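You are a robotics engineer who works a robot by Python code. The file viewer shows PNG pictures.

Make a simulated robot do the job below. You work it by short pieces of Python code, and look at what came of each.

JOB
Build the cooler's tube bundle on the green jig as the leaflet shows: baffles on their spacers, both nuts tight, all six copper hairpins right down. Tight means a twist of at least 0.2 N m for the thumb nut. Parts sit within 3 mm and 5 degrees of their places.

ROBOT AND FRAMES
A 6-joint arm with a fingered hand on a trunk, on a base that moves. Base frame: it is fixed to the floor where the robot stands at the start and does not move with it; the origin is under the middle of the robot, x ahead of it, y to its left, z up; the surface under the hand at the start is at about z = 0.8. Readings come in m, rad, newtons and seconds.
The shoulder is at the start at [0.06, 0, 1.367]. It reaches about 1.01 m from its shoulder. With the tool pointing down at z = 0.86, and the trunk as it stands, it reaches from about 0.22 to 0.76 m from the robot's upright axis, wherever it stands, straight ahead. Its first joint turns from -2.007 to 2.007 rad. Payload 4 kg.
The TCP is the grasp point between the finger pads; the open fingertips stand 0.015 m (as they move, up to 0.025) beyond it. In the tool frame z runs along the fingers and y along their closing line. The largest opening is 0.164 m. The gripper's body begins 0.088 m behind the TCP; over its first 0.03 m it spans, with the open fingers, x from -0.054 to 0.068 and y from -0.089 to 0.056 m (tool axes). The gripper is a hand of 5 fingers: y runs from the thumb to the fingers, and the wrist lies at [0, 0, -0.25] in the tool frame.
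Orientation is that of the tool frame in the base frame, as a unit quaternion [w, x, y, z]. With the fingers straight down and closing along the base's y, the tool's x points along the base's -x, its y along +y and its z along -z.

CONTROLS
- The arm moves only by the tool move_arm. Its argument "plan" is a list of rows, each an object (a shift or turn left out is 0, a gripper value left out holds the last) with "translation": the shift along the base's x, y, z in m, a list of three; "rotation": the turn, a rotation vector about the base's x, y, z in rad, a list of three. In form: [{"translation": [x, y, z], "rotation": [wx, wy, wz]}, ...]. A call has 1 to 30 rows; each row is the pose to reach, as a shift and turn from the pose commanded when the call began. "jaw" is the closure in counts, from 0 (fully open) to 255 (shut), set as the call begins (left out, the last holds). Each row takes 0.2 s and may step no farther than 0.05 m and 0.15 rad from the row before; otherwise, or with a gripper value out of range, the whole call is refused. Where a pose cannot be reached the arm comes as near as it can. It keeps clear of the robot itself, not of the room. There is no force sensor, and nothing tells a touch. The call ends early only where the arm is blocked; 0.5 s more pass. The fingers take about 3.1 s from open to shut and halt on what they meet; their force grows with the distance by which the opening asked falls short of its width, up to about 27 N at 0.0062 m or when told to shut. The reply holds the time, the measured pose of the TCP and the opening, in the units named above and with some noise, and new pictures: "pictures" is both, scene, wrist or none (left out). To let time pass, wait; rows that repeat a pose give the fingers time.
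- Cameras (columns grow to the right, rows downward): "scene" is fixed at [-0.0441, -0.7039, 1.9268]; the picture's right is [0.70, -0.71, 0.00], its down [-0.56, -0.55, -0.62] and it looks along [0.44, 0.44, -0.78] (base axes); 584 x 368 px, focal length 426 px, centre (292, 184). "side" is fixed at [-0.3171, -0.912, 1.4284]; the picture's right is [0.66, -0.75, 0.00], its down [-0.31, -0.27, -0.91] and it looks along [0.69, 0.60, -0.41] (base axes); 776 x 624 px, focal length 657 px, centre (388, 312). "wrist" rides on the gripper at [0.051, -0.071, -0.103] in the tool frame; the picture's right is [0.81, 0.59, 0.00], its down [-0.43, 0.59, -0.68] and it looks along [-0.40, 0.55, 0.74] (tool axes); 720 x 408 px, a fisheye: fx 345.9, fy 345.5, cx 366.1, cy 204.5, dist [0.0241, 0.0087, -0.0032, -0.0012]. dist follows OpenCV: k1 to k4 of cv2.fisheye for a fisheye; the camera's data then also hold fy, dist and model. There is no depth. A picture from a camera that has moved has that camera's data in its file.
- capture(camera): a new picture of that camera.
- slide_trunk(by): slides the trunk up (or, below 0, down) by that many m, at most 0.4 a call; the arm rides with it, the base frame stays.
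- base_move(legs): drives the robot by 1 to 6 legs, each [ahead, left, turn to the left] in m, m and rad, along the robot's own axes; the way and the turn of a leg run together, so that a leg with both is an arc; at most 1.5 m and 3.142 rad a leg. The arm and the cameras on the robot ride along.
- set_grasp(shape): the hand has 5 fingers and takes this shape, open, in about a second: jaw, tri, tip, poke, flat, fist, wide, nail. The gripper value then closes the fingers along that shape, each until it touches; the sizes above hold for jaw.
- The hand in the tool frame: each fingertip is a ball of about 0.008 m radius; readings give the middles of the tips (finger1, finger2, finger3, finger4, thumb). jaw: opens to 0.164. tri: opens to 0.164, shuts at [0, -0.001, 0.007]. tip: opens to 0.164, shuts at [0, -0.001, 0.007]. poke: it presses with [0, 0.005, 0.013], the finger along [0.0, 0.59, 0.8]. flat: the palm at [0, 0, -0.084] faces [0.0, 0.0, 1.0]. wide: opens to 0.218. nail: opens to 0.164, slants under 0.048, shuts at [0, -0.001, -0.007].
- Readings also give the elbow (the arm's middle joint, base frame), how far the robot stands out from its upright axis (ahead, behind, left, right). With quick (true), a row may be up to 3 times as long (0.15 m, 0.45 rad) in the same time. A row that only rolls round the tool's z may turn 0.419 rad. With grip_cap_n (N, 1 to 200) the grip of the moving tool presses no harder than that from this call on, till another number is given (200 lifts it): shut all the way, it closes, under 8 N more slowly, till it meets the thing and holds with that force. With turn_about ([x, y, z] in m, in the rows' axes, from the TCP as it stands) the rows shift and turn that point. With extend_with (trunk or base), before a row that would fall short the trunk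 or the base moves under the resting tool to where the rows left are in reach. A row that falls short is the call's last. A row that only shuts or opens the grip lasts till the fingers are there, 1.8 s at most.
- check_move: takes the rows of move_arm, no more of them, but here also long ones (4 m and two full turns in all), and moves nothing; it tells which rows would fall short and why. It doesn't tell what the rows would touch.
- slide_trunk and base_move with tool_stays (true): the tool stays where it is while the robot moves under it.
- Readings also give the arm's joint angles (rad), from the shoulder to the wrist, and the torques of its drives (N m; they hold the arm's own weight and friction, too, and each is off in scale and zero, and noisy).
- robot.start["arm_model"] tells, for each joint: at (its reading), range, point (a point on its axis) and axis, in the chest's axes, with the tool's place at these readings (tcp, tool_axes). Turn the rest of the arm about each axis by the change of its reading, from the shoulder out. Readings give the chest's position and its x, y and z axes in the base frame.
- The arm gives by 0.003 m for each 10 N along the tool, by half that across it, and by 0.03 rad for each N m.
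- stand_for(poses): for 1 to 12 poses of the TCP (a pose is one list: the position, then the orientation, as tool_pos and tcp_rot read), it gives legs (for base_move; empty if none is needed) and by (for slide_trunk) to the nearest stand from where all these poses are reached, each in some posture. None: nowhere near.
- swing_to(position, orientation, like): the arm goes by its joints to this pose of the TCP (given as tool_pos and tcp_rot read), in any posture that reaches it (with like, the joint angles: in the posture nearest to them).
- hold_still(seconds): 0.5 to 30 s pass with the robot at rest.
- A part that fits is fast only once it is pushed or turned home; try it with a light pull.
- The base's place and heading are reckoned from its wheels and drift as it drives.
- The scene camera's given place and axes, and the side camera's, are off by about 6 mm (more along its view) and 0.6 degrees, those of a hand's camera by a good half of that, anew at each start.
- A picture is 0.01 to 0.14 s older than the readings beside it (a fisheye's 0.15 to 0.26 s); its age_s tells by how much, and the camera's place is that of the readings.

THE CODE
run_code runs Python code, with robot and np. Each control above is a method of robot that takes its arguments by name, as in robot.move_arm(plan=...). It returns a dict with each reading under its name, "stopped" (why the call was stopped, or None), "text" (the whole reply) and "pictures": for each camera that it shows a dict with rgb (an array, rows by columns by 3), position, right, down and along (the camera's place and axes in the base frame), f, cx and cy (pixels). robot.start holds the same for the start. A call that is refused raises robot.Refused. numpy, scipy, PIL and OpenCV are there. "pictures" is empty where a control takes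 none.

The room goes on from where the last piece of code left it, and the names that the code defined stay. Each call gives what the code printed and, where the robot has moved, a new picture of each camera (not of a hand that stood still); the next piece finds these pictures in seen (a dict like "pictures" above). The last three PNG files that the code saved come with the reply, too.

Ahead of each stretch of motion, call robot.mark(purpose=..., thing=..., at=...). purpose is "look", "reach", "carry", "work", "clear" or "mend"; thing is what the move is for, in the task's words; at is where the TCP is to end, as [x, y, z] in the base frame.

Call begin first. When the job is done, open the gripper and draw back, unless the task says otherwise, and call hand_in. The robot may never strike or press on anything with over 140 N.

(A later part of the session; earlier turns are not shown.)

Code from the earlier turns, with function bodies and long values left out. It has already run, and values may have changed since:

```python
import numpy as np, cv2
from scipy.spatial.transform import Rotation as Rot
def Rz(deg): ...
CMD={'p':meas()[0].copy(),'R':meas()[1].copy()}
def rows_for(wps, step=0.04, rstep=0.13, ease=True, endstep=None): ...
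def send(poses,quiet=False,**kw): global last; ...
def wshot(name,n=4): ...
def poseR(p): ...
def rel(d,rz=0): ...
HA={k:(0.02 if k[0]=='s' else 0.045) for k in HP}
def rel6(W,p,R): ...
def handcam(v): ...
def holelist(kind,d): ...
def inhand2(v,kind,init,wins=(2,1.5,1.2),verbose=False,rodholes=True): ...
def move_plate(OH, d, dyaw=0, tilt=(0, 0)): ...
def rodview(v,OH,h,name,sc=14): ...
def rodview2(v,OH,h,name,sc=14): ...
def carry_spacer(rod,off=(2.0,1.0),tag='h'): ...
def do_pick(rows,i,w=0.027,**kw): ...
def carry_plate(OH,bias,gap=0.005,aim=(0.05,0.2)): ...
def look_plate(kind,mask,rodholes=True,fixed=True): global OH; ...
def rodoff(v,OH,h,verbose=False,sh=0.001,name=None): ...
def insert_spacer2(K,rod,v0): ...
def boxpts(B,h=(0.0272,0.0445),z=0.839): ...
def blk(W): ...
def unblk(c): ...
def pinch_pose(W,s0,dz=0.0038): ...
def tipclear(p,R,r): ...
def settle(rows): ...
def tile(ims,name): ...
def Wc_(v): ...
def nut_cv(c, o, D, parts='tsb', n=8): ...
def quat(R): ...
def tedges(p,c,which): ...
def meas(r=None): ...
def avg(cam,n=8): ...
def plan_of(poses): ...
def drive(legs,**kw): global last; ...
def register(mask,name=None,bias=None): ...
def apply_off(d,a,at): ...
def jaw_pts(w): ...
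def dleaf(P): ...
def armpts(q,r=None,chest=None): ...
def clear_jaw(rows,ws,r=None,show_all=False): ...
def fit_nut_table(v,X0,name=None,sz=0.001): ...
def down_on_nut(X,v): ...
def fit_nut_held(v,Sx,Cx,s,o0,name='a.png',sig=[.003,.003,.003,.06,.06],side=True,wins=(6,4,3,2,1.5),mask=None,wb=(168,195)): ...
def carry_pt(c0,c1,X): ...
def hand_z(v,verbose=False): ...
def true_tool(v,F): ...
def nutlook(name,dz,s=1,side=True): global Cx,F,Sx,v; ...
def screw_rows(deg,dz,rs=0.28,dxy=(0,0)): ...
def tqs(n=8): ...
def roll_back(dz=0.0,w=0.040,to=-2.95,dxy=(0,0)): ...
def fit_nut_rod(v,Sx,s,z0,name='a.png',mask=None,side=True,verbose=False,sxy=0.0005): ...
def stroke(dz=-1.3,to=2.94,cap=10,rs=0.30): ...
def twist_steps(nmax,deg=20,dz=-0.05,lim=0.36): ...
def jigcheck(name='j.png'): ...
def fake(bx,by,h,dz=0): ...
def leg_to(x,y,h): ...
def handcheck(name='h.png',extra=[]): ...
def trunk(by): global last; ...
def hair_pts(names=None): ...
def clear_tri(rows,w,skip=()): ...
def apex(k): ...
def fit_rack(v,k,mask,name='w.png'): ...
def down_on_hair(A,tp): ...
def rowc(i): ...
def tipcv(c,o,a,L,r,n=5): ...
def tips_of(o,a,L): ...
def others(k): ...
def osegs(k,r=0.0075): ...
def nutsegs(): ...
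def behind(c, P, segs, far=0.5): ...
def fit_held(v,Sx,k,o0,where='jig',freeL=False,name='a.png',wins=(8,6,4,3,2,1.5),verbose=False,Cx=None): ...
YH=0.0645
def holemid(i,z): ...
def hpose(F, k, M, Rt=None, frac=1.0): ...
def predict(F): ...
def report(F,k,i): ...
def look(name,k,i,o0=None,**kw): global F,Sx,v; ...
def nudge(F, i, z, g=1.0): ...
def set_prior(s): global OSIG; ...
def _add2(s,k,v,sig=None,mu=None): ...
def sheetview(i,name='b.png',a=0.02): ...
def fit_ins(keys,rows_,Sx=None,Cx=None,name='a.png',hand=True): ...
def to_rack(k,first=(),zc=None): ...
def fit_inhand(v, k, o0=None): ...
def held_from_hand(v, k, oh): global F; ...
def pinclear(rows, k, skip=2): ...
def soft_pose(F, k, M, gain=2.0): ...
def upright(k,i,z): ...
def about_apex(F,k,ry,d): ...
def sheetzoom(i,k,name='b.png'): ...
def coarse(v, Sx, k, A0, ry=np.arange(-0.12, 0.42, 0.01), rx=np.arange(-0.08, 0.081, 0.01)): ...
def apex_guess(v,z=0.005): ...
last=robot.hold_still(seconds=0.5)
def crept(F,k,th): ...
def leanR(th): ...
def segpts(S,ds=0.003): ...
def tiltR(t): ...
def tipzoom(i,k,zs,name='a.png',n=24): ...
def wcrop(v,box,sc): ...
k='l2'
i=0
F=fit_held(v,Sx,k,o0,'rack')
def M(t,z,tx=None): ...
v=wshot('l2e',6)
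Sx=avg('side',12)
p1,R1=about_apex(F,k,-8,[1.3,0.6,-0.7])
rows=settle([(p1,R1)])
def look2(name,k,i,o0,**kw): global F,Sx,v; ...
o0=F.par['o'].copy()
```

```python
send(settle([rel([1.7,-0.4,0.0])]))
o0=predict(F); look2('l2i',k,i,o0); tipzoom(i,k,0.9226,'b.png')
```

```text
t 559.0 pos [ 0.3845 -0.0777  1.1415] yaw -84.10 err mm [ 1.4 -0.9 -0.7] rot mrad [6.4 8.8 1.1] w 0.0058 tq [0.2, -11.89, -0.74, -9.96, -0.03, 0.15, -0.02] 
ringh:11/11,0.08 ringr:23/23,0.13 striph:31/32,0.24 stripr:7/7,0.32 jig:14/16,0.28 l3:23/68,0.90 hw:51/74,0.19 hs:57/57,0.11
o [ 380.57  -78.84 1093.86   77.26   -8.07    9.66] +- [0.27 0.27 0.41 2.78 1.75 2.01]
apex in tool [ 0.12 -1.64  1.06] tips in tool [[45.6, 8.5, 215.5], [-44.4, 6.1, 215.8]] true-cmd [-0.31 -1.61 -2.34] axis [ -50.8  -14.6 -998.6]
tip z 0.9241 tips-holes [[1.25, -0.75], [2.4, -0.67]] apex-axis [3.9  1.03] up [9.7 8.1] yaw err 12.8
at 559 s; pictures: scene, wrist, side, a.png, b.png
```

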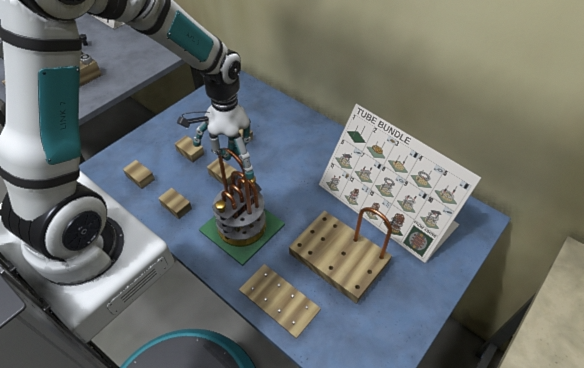

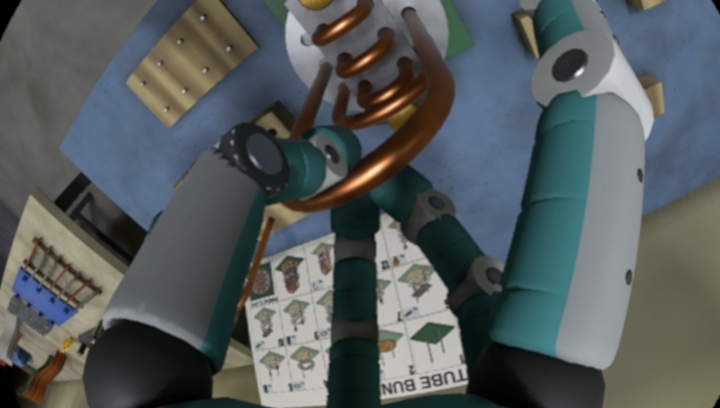

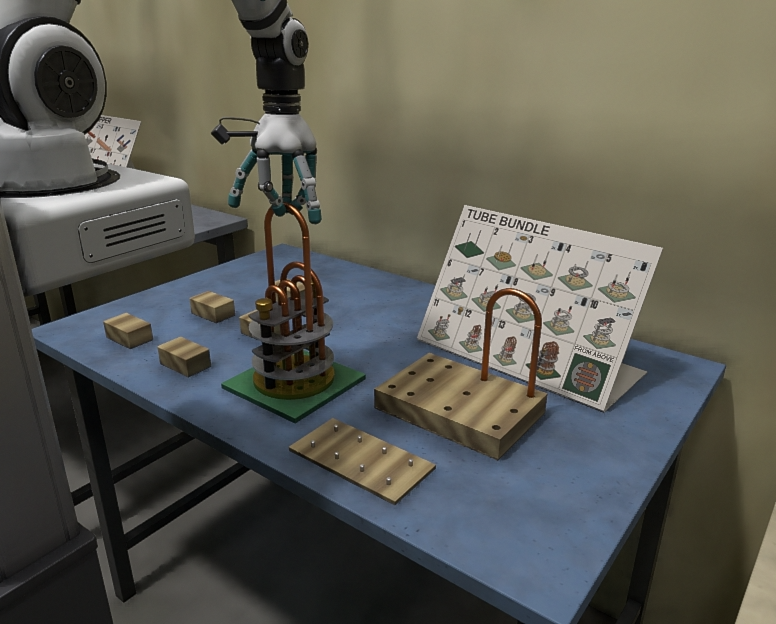

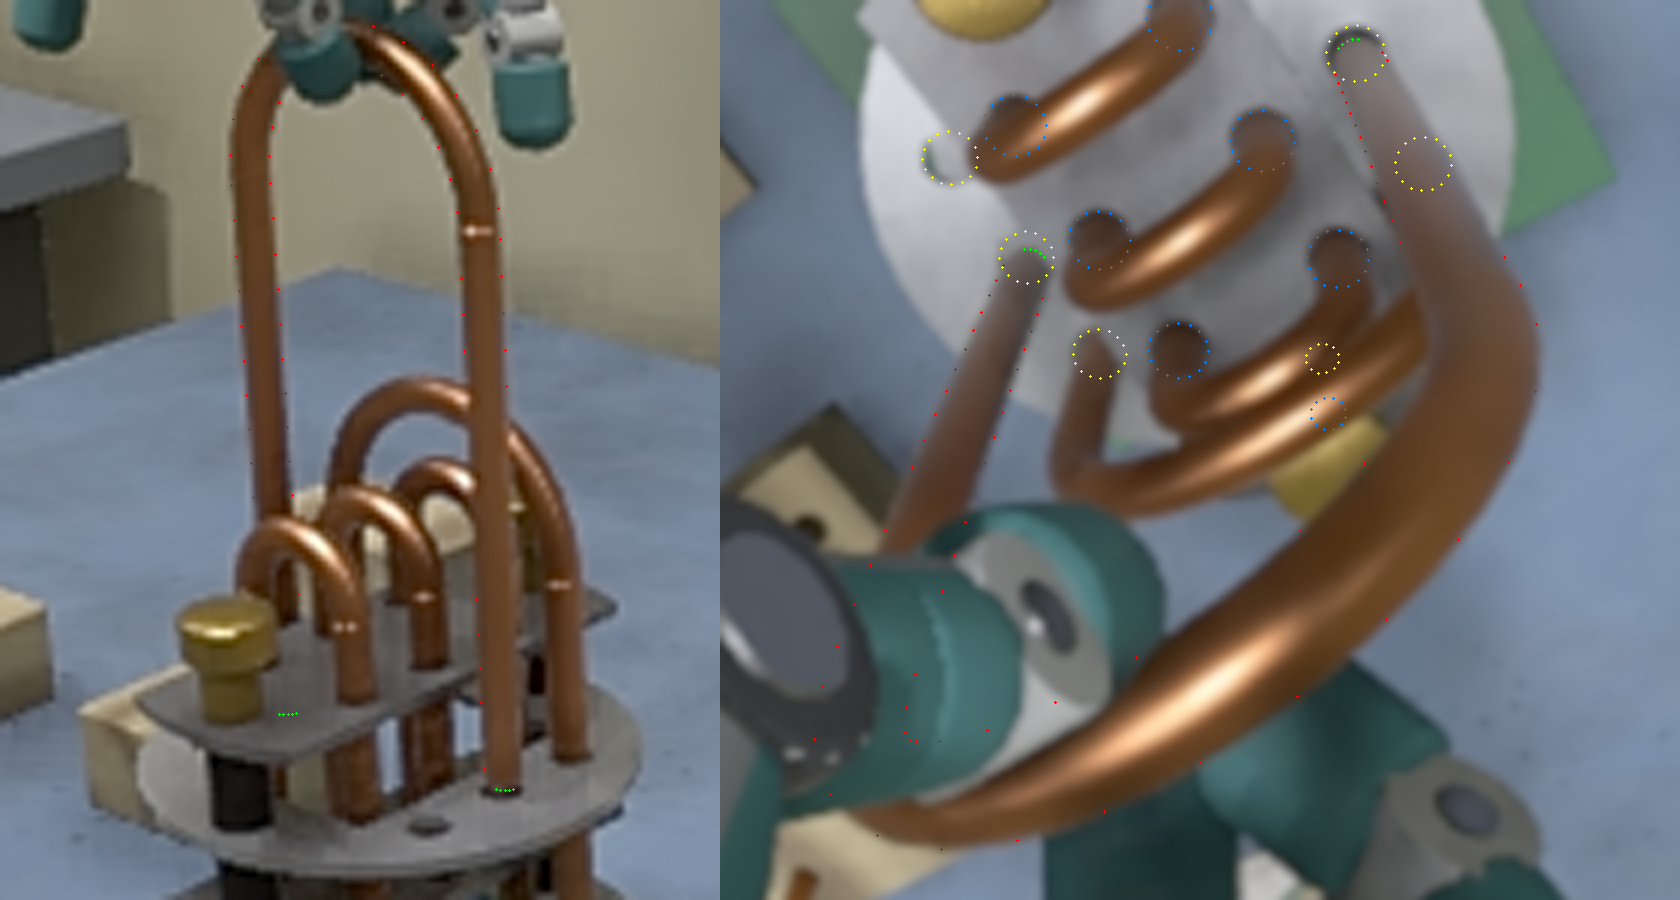

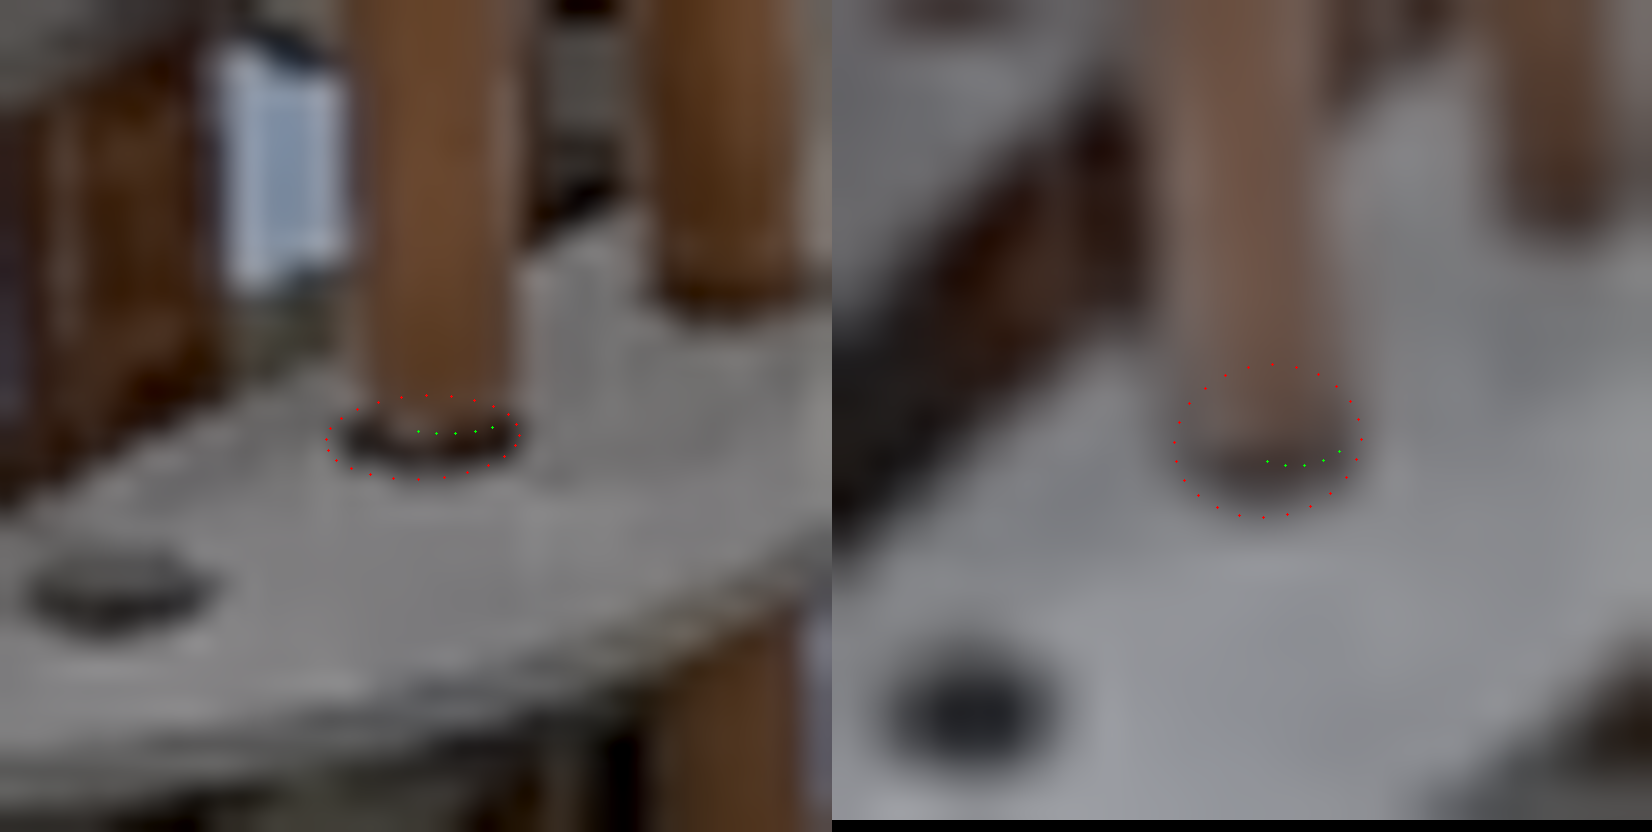

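```python
send(settle([rel([-0.2,0,-2.5]),rel([-0.3,0,-5.5]),rel([-0.5,0,-8])]))
set_prior(0.01); o0=predict(F); look('l2j',k,i,o0=o0)
```

```text
t 560.4 pos [ 0.3822 -0.0781  1.1322] yaw -84.10 err mm [-0.4 -1.3 -2. ] rot mrad [ 4.9 10.1  1.1] w 0.0058 tq [0.1, -12.26, -0.77, -8.86, -0.02, 0.18, -0.04] 
ringh:16/16,0.17 ringr:22/23,0.20 striph:33/34,0.24 stripr:7/7,0.25 jig:15/15,0.20 l3:23/68,0.56 hw:46/70,0.21 hs:48/48,0.09
o [ 379.4   -78.68 1085.52   76.76  -11.03   12.24] +- [0.27 0.26 0.42 2.83 1.97 2.19]
apex in tool [ 0.28 -1.77  0.84] tips in tool [[45.3, 7.9, 215.4], [-44.7, 5.3, 215.5]] true-cmd [-0.73 -1.46 -2.9 ] axis [ -50.9  -15.3 -998.6]
tip z 0.9157 tips-holes [[-0.33, -1.09], [0.77, -1.01]] apex-axis [2.85 1.32] up [12.2 11. ] yaw err 12.3
at 560 s; pictures: scene, wrist, side, a.png
```

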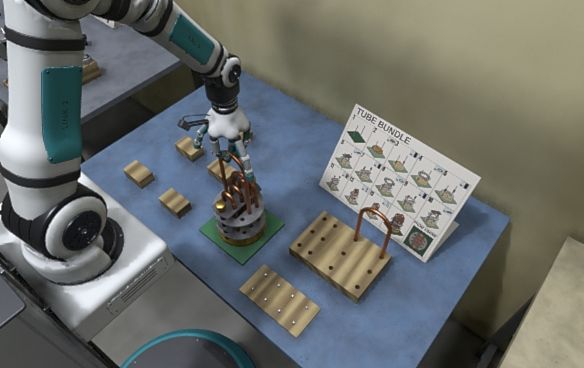

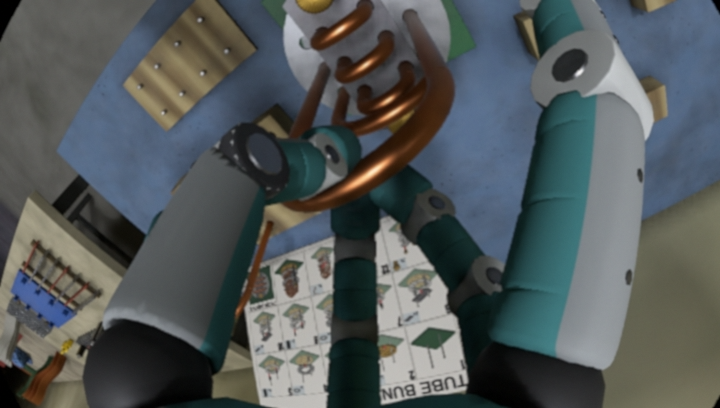

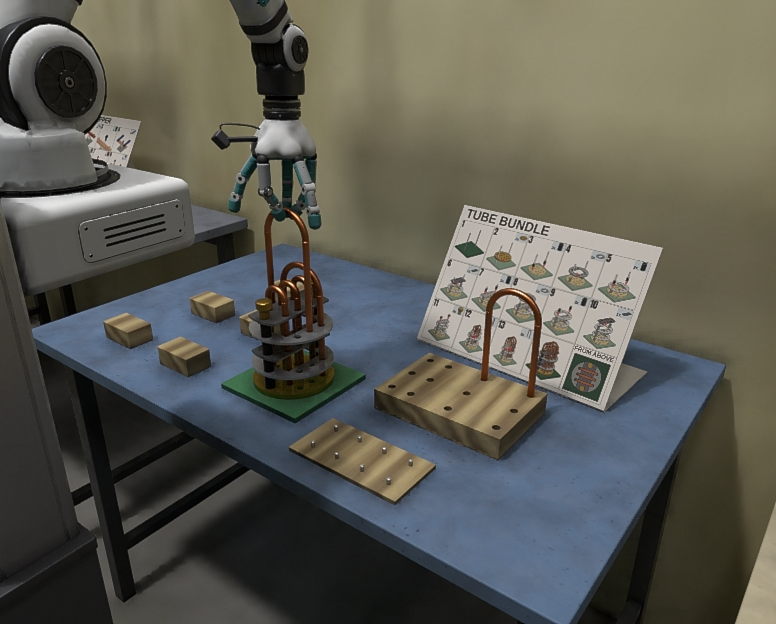

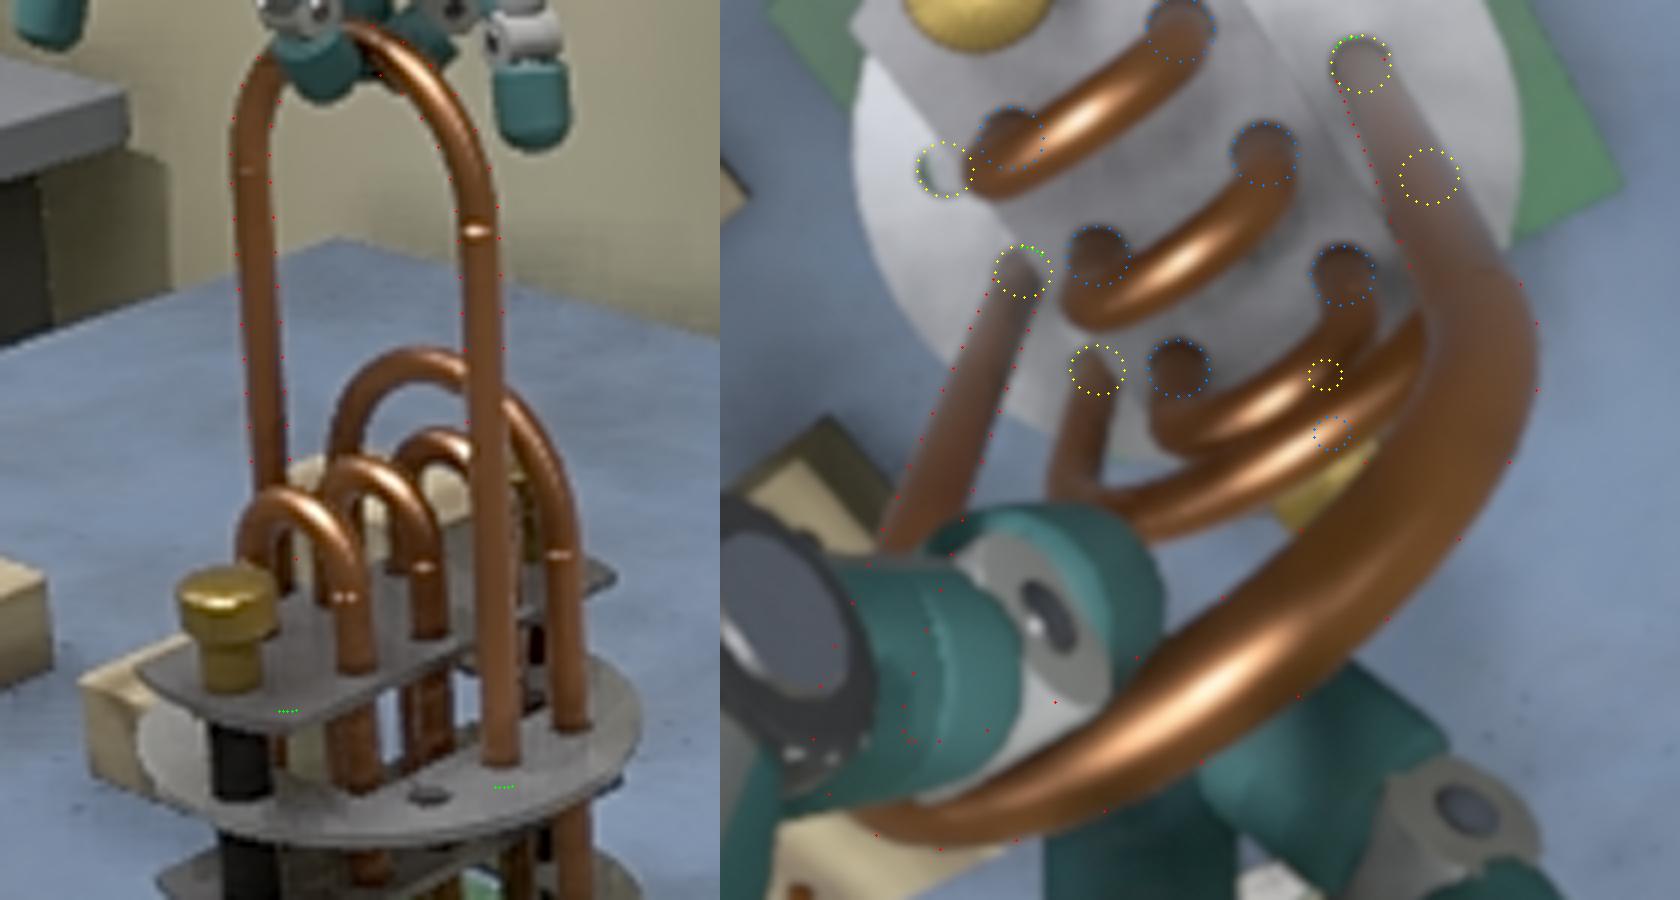

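```python
def about_apex3(F,k,rv,d):
    o=F.par['o']; tp,tR=F.tool; Rt=Rz(np.degrees(YH)); dR=Rot.from_rotvec(Rt@(np.array(rv)*1e-3)).as_matrix(); A0=o[:3]+poseR(o)@np.array([0,0,HA[k]])
    return (F.cmd[0]+(A0+np.array(d)*1e-3+dR@(tp-A0)-tp),dR@F.cmd[1])
rows=settle(rows_for([about_apex3(F,k,[4,-3,-5],[-1.8,-0.6,-20]),about_apex3(F,k,[6,-5,-8],[-2.6,-0.9,-57.8])],step=0.011,rstep=0.015))
send(rows)
set_prior(0.008); look('l2k',k,i,o0=upright(k,i,0.858)); tipzoom(i,k,0.8546,'b.png')
```

```text
t 562.7 pos [ 0.3798 -0.079   1.0751] yaw -84.68 err mm [-0.2 -1.3 -1.3] rot mrad [ 7.4  3.7 -0.9] w 0.0059 tq [0.13, -12.94, -0.45, -7.71, -0.04, 0.25, 0.01] 
ringh:12/12,0.36 ringr:20/23,0.12 striph:38/39,0.25 stripr:8/8,0.15 jig:16/17,0.22 l3:24/68,0.47 hw:24/46,0.13 hs:36/39,0.16
o [ 376.75  -80.02 1028.45   64.1     0.44    1.14] +- [0.26 0.22 0.41 4.28 2.75 2.82]
apex in tool [-0.09 -1.54  0.62] tips in tool [[45.3, 8.4, 215.1], [-44.7, 5.4, 215.4]] true-cmd [-1.56 -2.08 -2.37] axis [ -40.1   -5.2 -999.2]
tip z 0.8586 tips-holes [[-0.53, -0.44], [-0.56, -0.45]] apex-axis [-0.3  -0.54] up [ 1.1 -0.4] yaw err -0.4
at 563 s; pictures: scene, wrist, side, a.png, b.png
```

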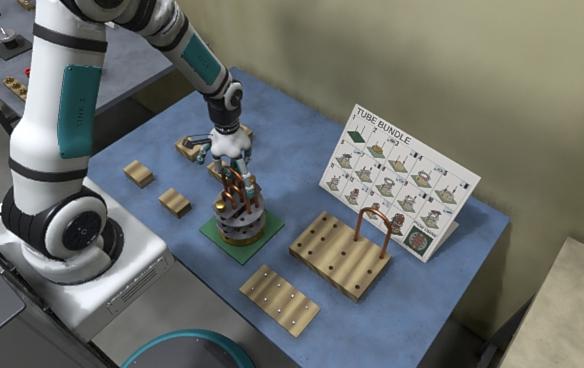

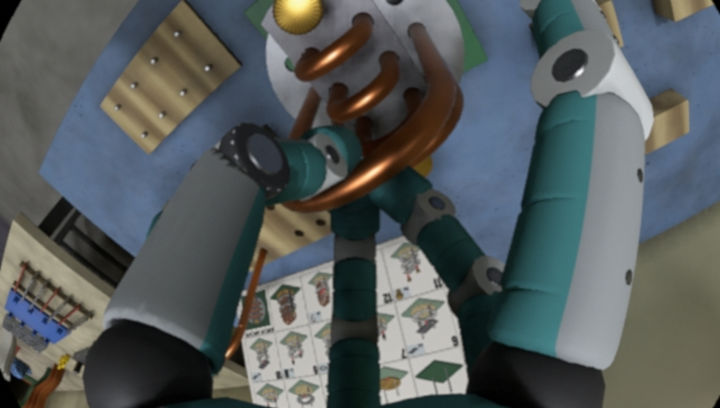

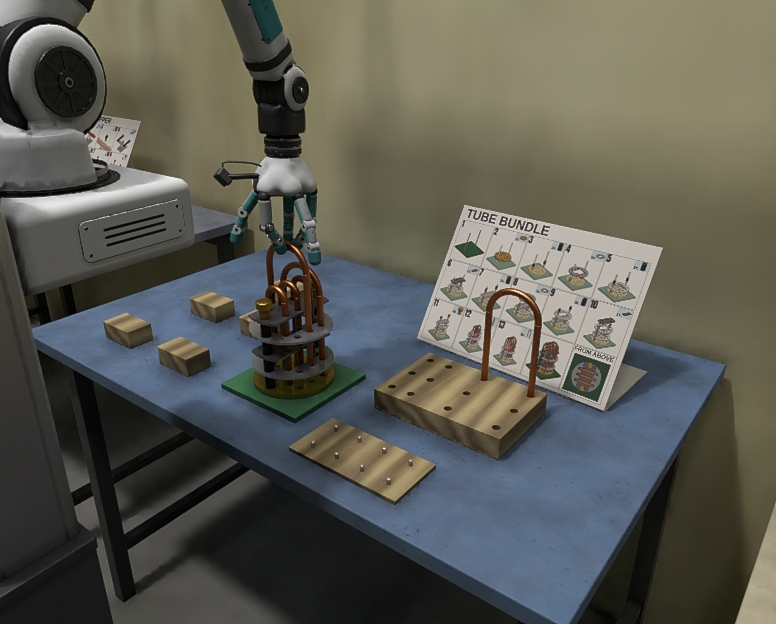

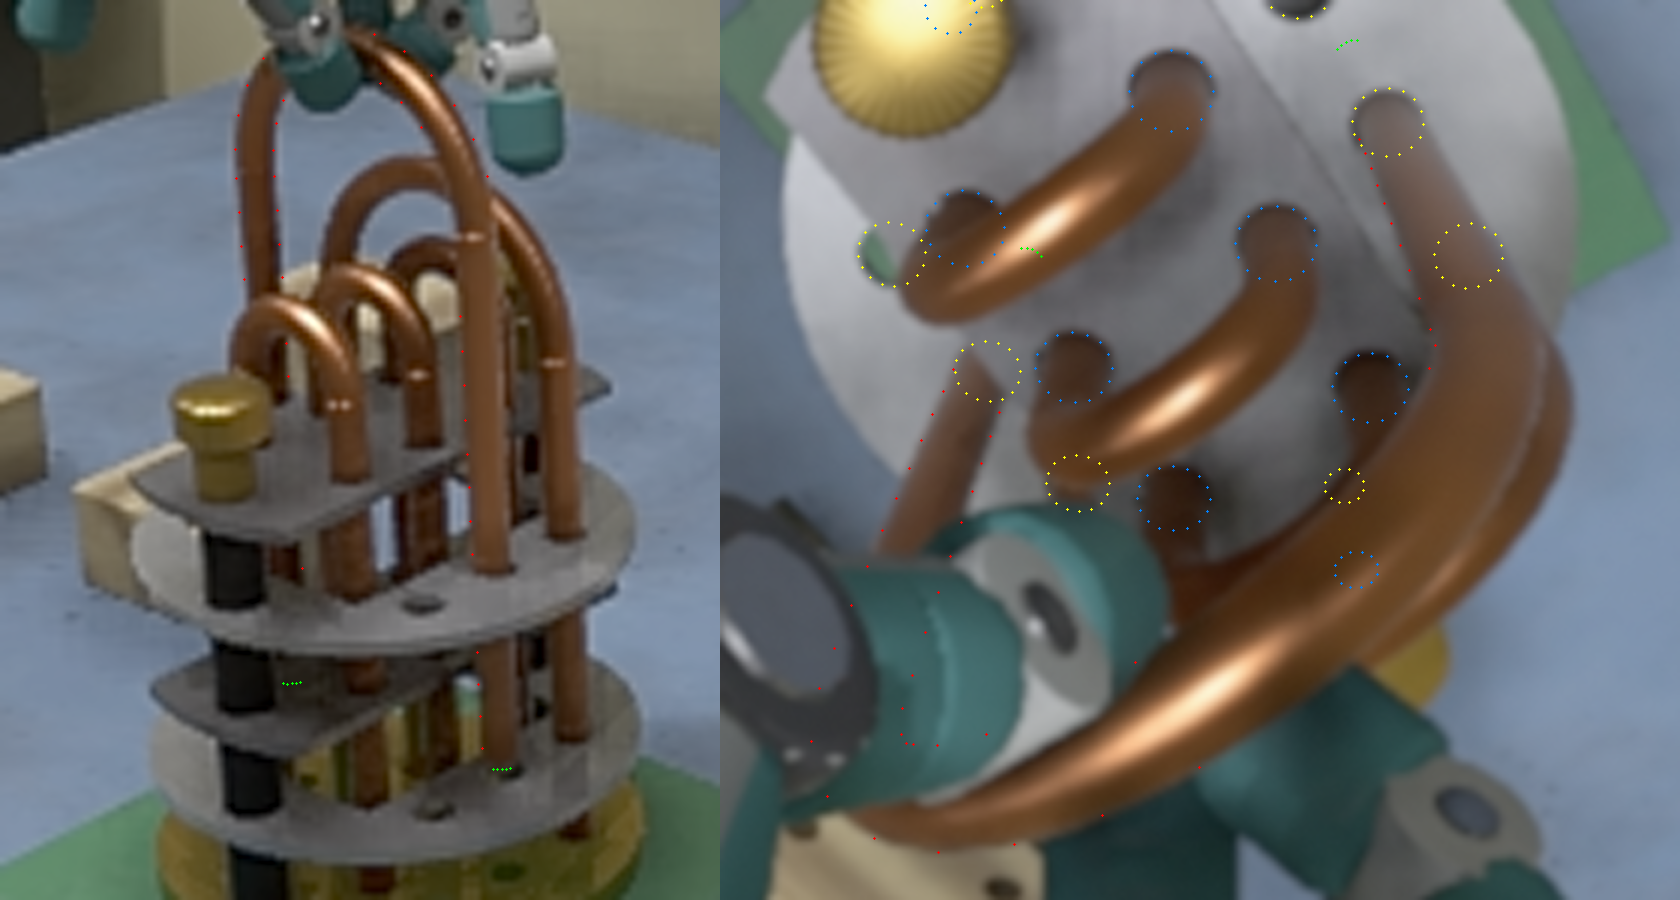

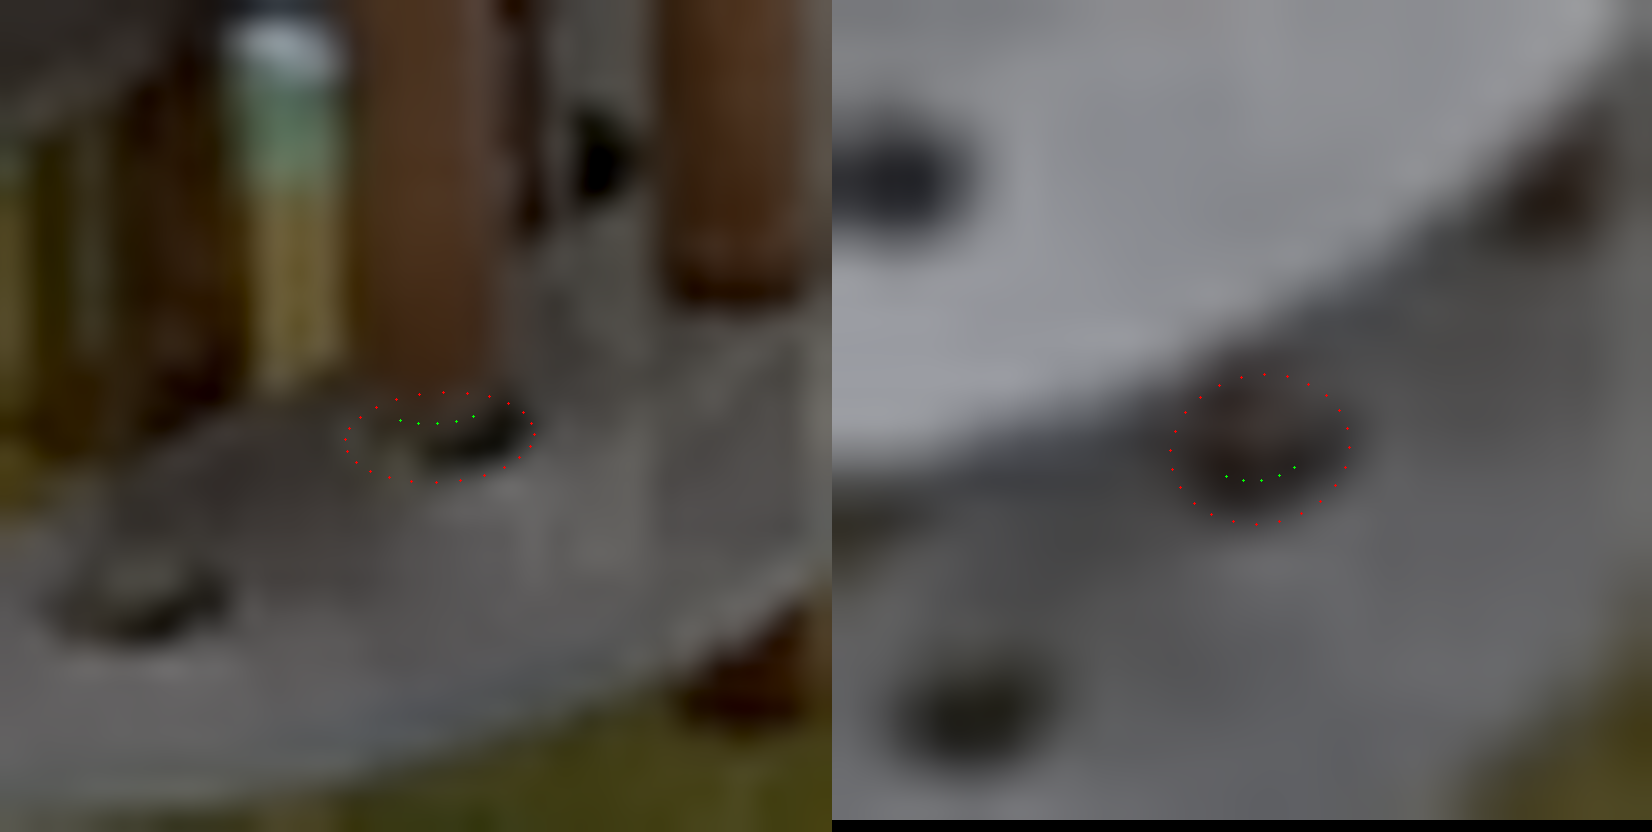

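```python
rows=settle([rel([0.4,0.2,-1.8]),rel([0.5,0.3,-4.5]),rel([0.5,0.3,-7.5]),rel([0.5,0.3,-12]),rel([0.5,0.3,-19]),rel([0.5,0.3,-26]),rel([0.5,0.3,-31.5]),rel([0.5,0.3,-34.5])])
send(rows); print(last['fingertips'])
set_prior(0.006); look('l2l',k,i,o0=upright(k,i,0.824)); tipzoom(i,k,0.8205,'b.png')
```

```text
t 565.2 pos [ 0.3802 -0.0789  1.041 ] yaw -84.68 err mm [-0.3 -1.5 -0.9] rot mrad [ 7.4  3.7 -0.9] w 0.0037 tq [0.35, -13.46, -0.44, -6.82, -0.05, 0.18, -0.05] 
[[0.1133, -0.0363, -0.0106], [0.0061, 0.0083, 0.007], [-0.006, 0.0071, 0.0068], [-0.1124, -0.0371, -0.0107], [0.0001, -0.0105, 0.0063]]
ringh:13/13,0.09 ringr:21/24,0.12 striph:27/28,0.25 stripr:8/9,0.11 jig:15/15,0.16 l3:21/68,0.74 hw:14/32,0.07 hs:28/29,0.27 ts:6/6,0.25
o [377.27 -79.51 996.36  83.71   0.72   2.21] +- [0.23 0.21 0.38 4.3  3.47 3.43]
apex in tool [-0.02 -1.96 -1.13] tips in tool [[45.6, 7.4, 213.4], [-44.4, 6.3, 213.7]] true-cmd [-1.14 -1.93 -1.73] axis [ -42.8   -5.9 -999.1]
tip z 0.8265 tips-holes [[-1.07, 0.05], [0.66, 0.17]] apex-axis [ 0.27 -0.04] up [ 2.2 -0.7] yaw err 19.2
at 565 s; pictures: scene, wrist, side, a.png, b.png
```

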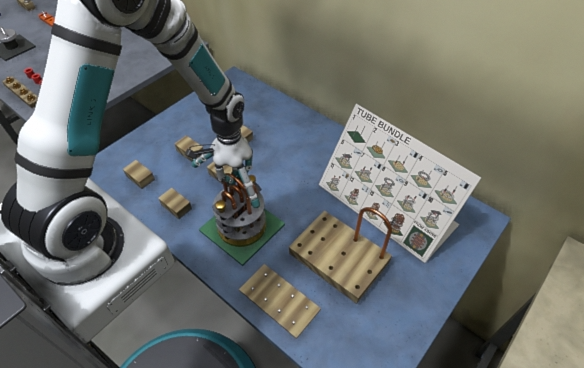

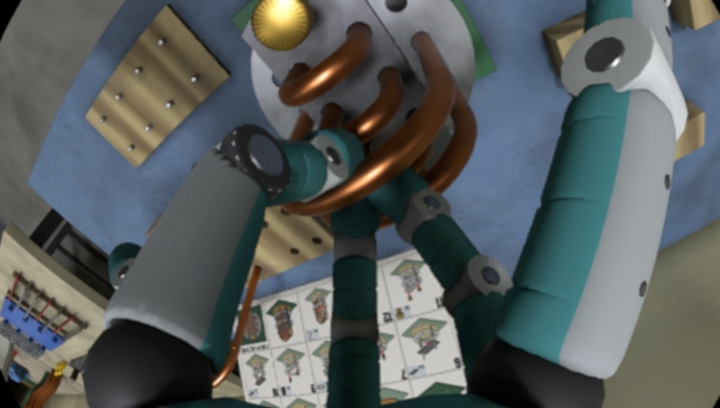

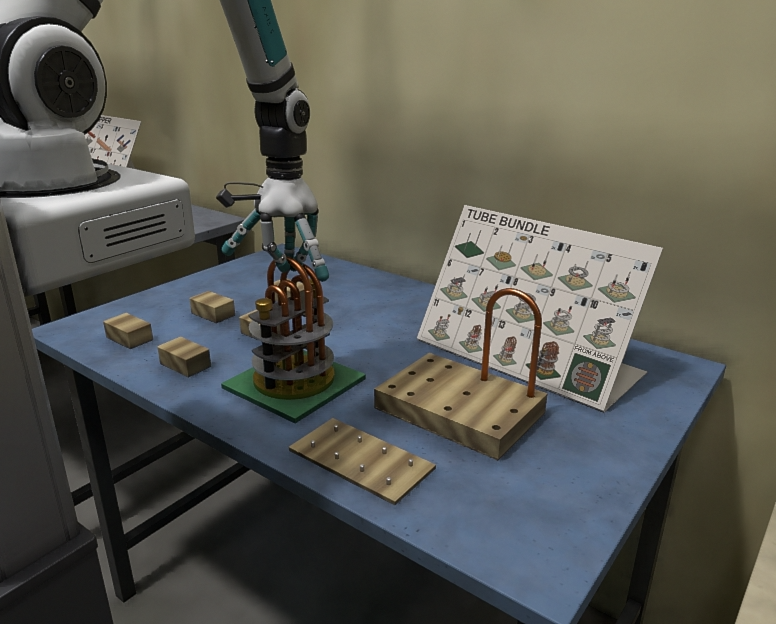

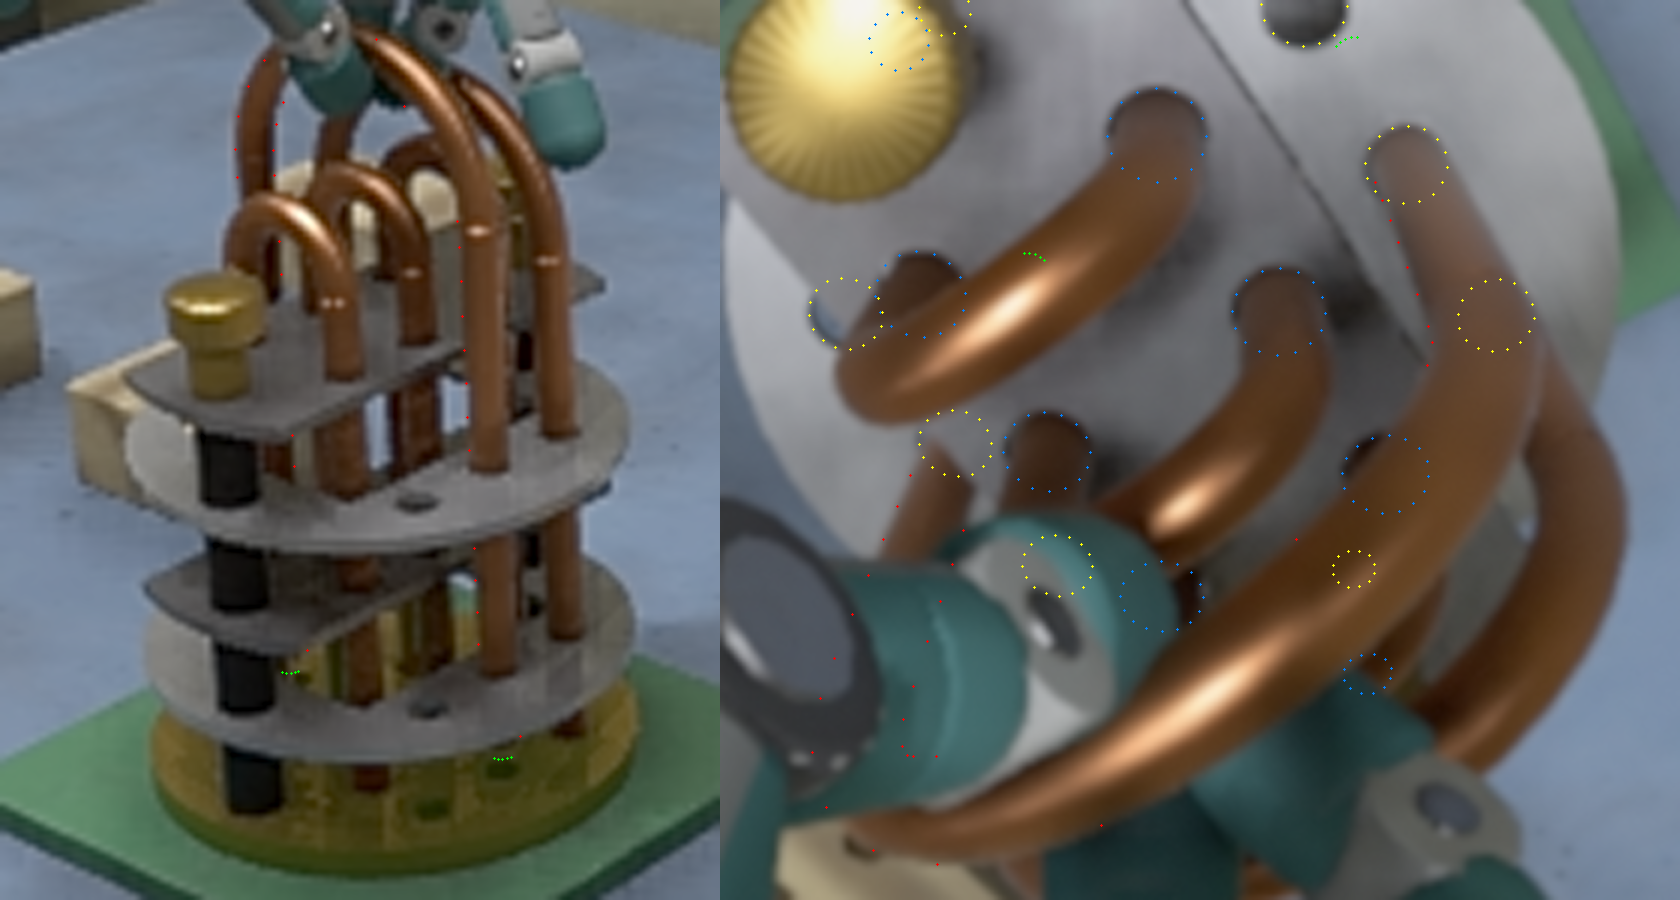

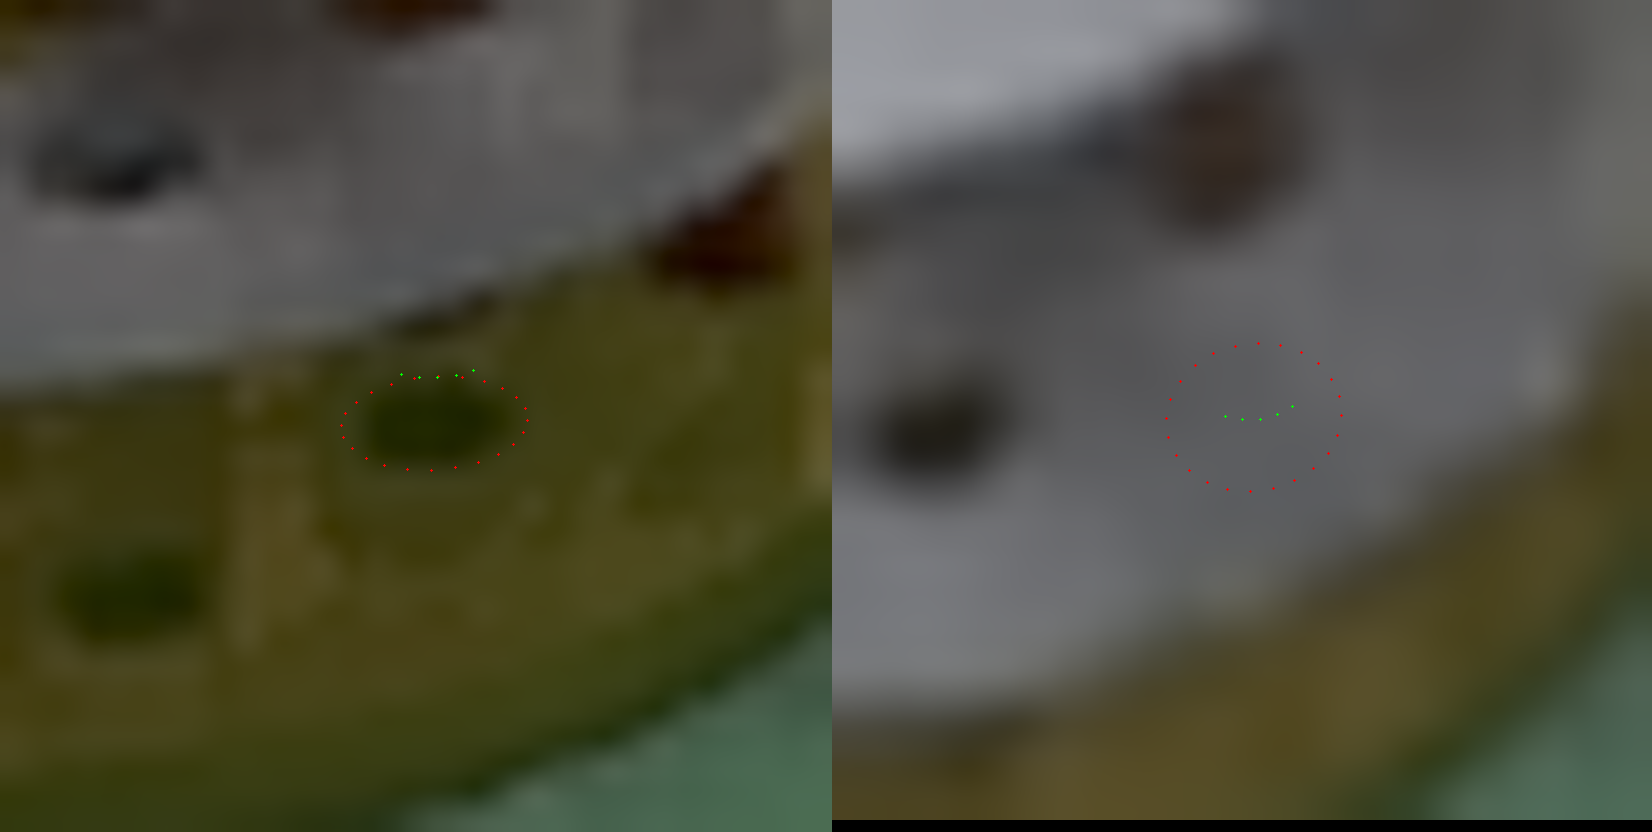

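```python
send(settle([rel([-0.1,0,-3]),rel([-0.2,0,-6]),rel([-0.2,0,-9])])); print(last['fingertips'])
set_prior(0.006); look('l2m',k,i,o0=upright(k,i,0.818)); tipzoom(i,k,0.8205,'b.png')
```

```text
t 567.0 pos [ 0.3816 -0.0802  1.0304] yaw -84.68 err mm [ 1.3 -2.8 -2.5] rot mrad [ 7.4  3.7 -0.9] w 0.0031 tq [0.27, -12.95, -0.4, -6.97, -0.1, 0.27, 0.01] 
[[0.0972, -0.0319, 0.0007], [0.0049, 0.0067, 0.0043], [-0.0036, 0.0057, 0.005], [-0.0989, -0.0324, -0.0003], [0.0002, -0.0059, 0.0047]]
ringh:14/14,0.12 ringr:19/24,0.20 striph:26/29,0.28 stripr:7/9,0.23 jig:13/13,0.10 l3:20/68,0.92 hw:12/30,0.11 hs:28/28,0.26
o [377.42 -79.52 990.58  73.75   6.24   5.93] +- [0.25 0.2  0.38 4.37 3.23 3.58]
apex in tool [-0.26 -1.66 -4.35] tips in tool [[46.7, 7.4, 209.8], [-43.3, 5.4, 210.7]] true-cmd [-1.08 -2.   -1.71] axis [ -42.5   -6.3 -999.1]
tip z 0.8208 tips-holes [[-1.11, 1.01], [-0.28, 1.07]] apex-axis [ 0.58 -0.3 ] up [ 5.9 -6.2] yaw err 9.2
at 567 s; pictures: scene, wrist, side, a.png, b.png
```

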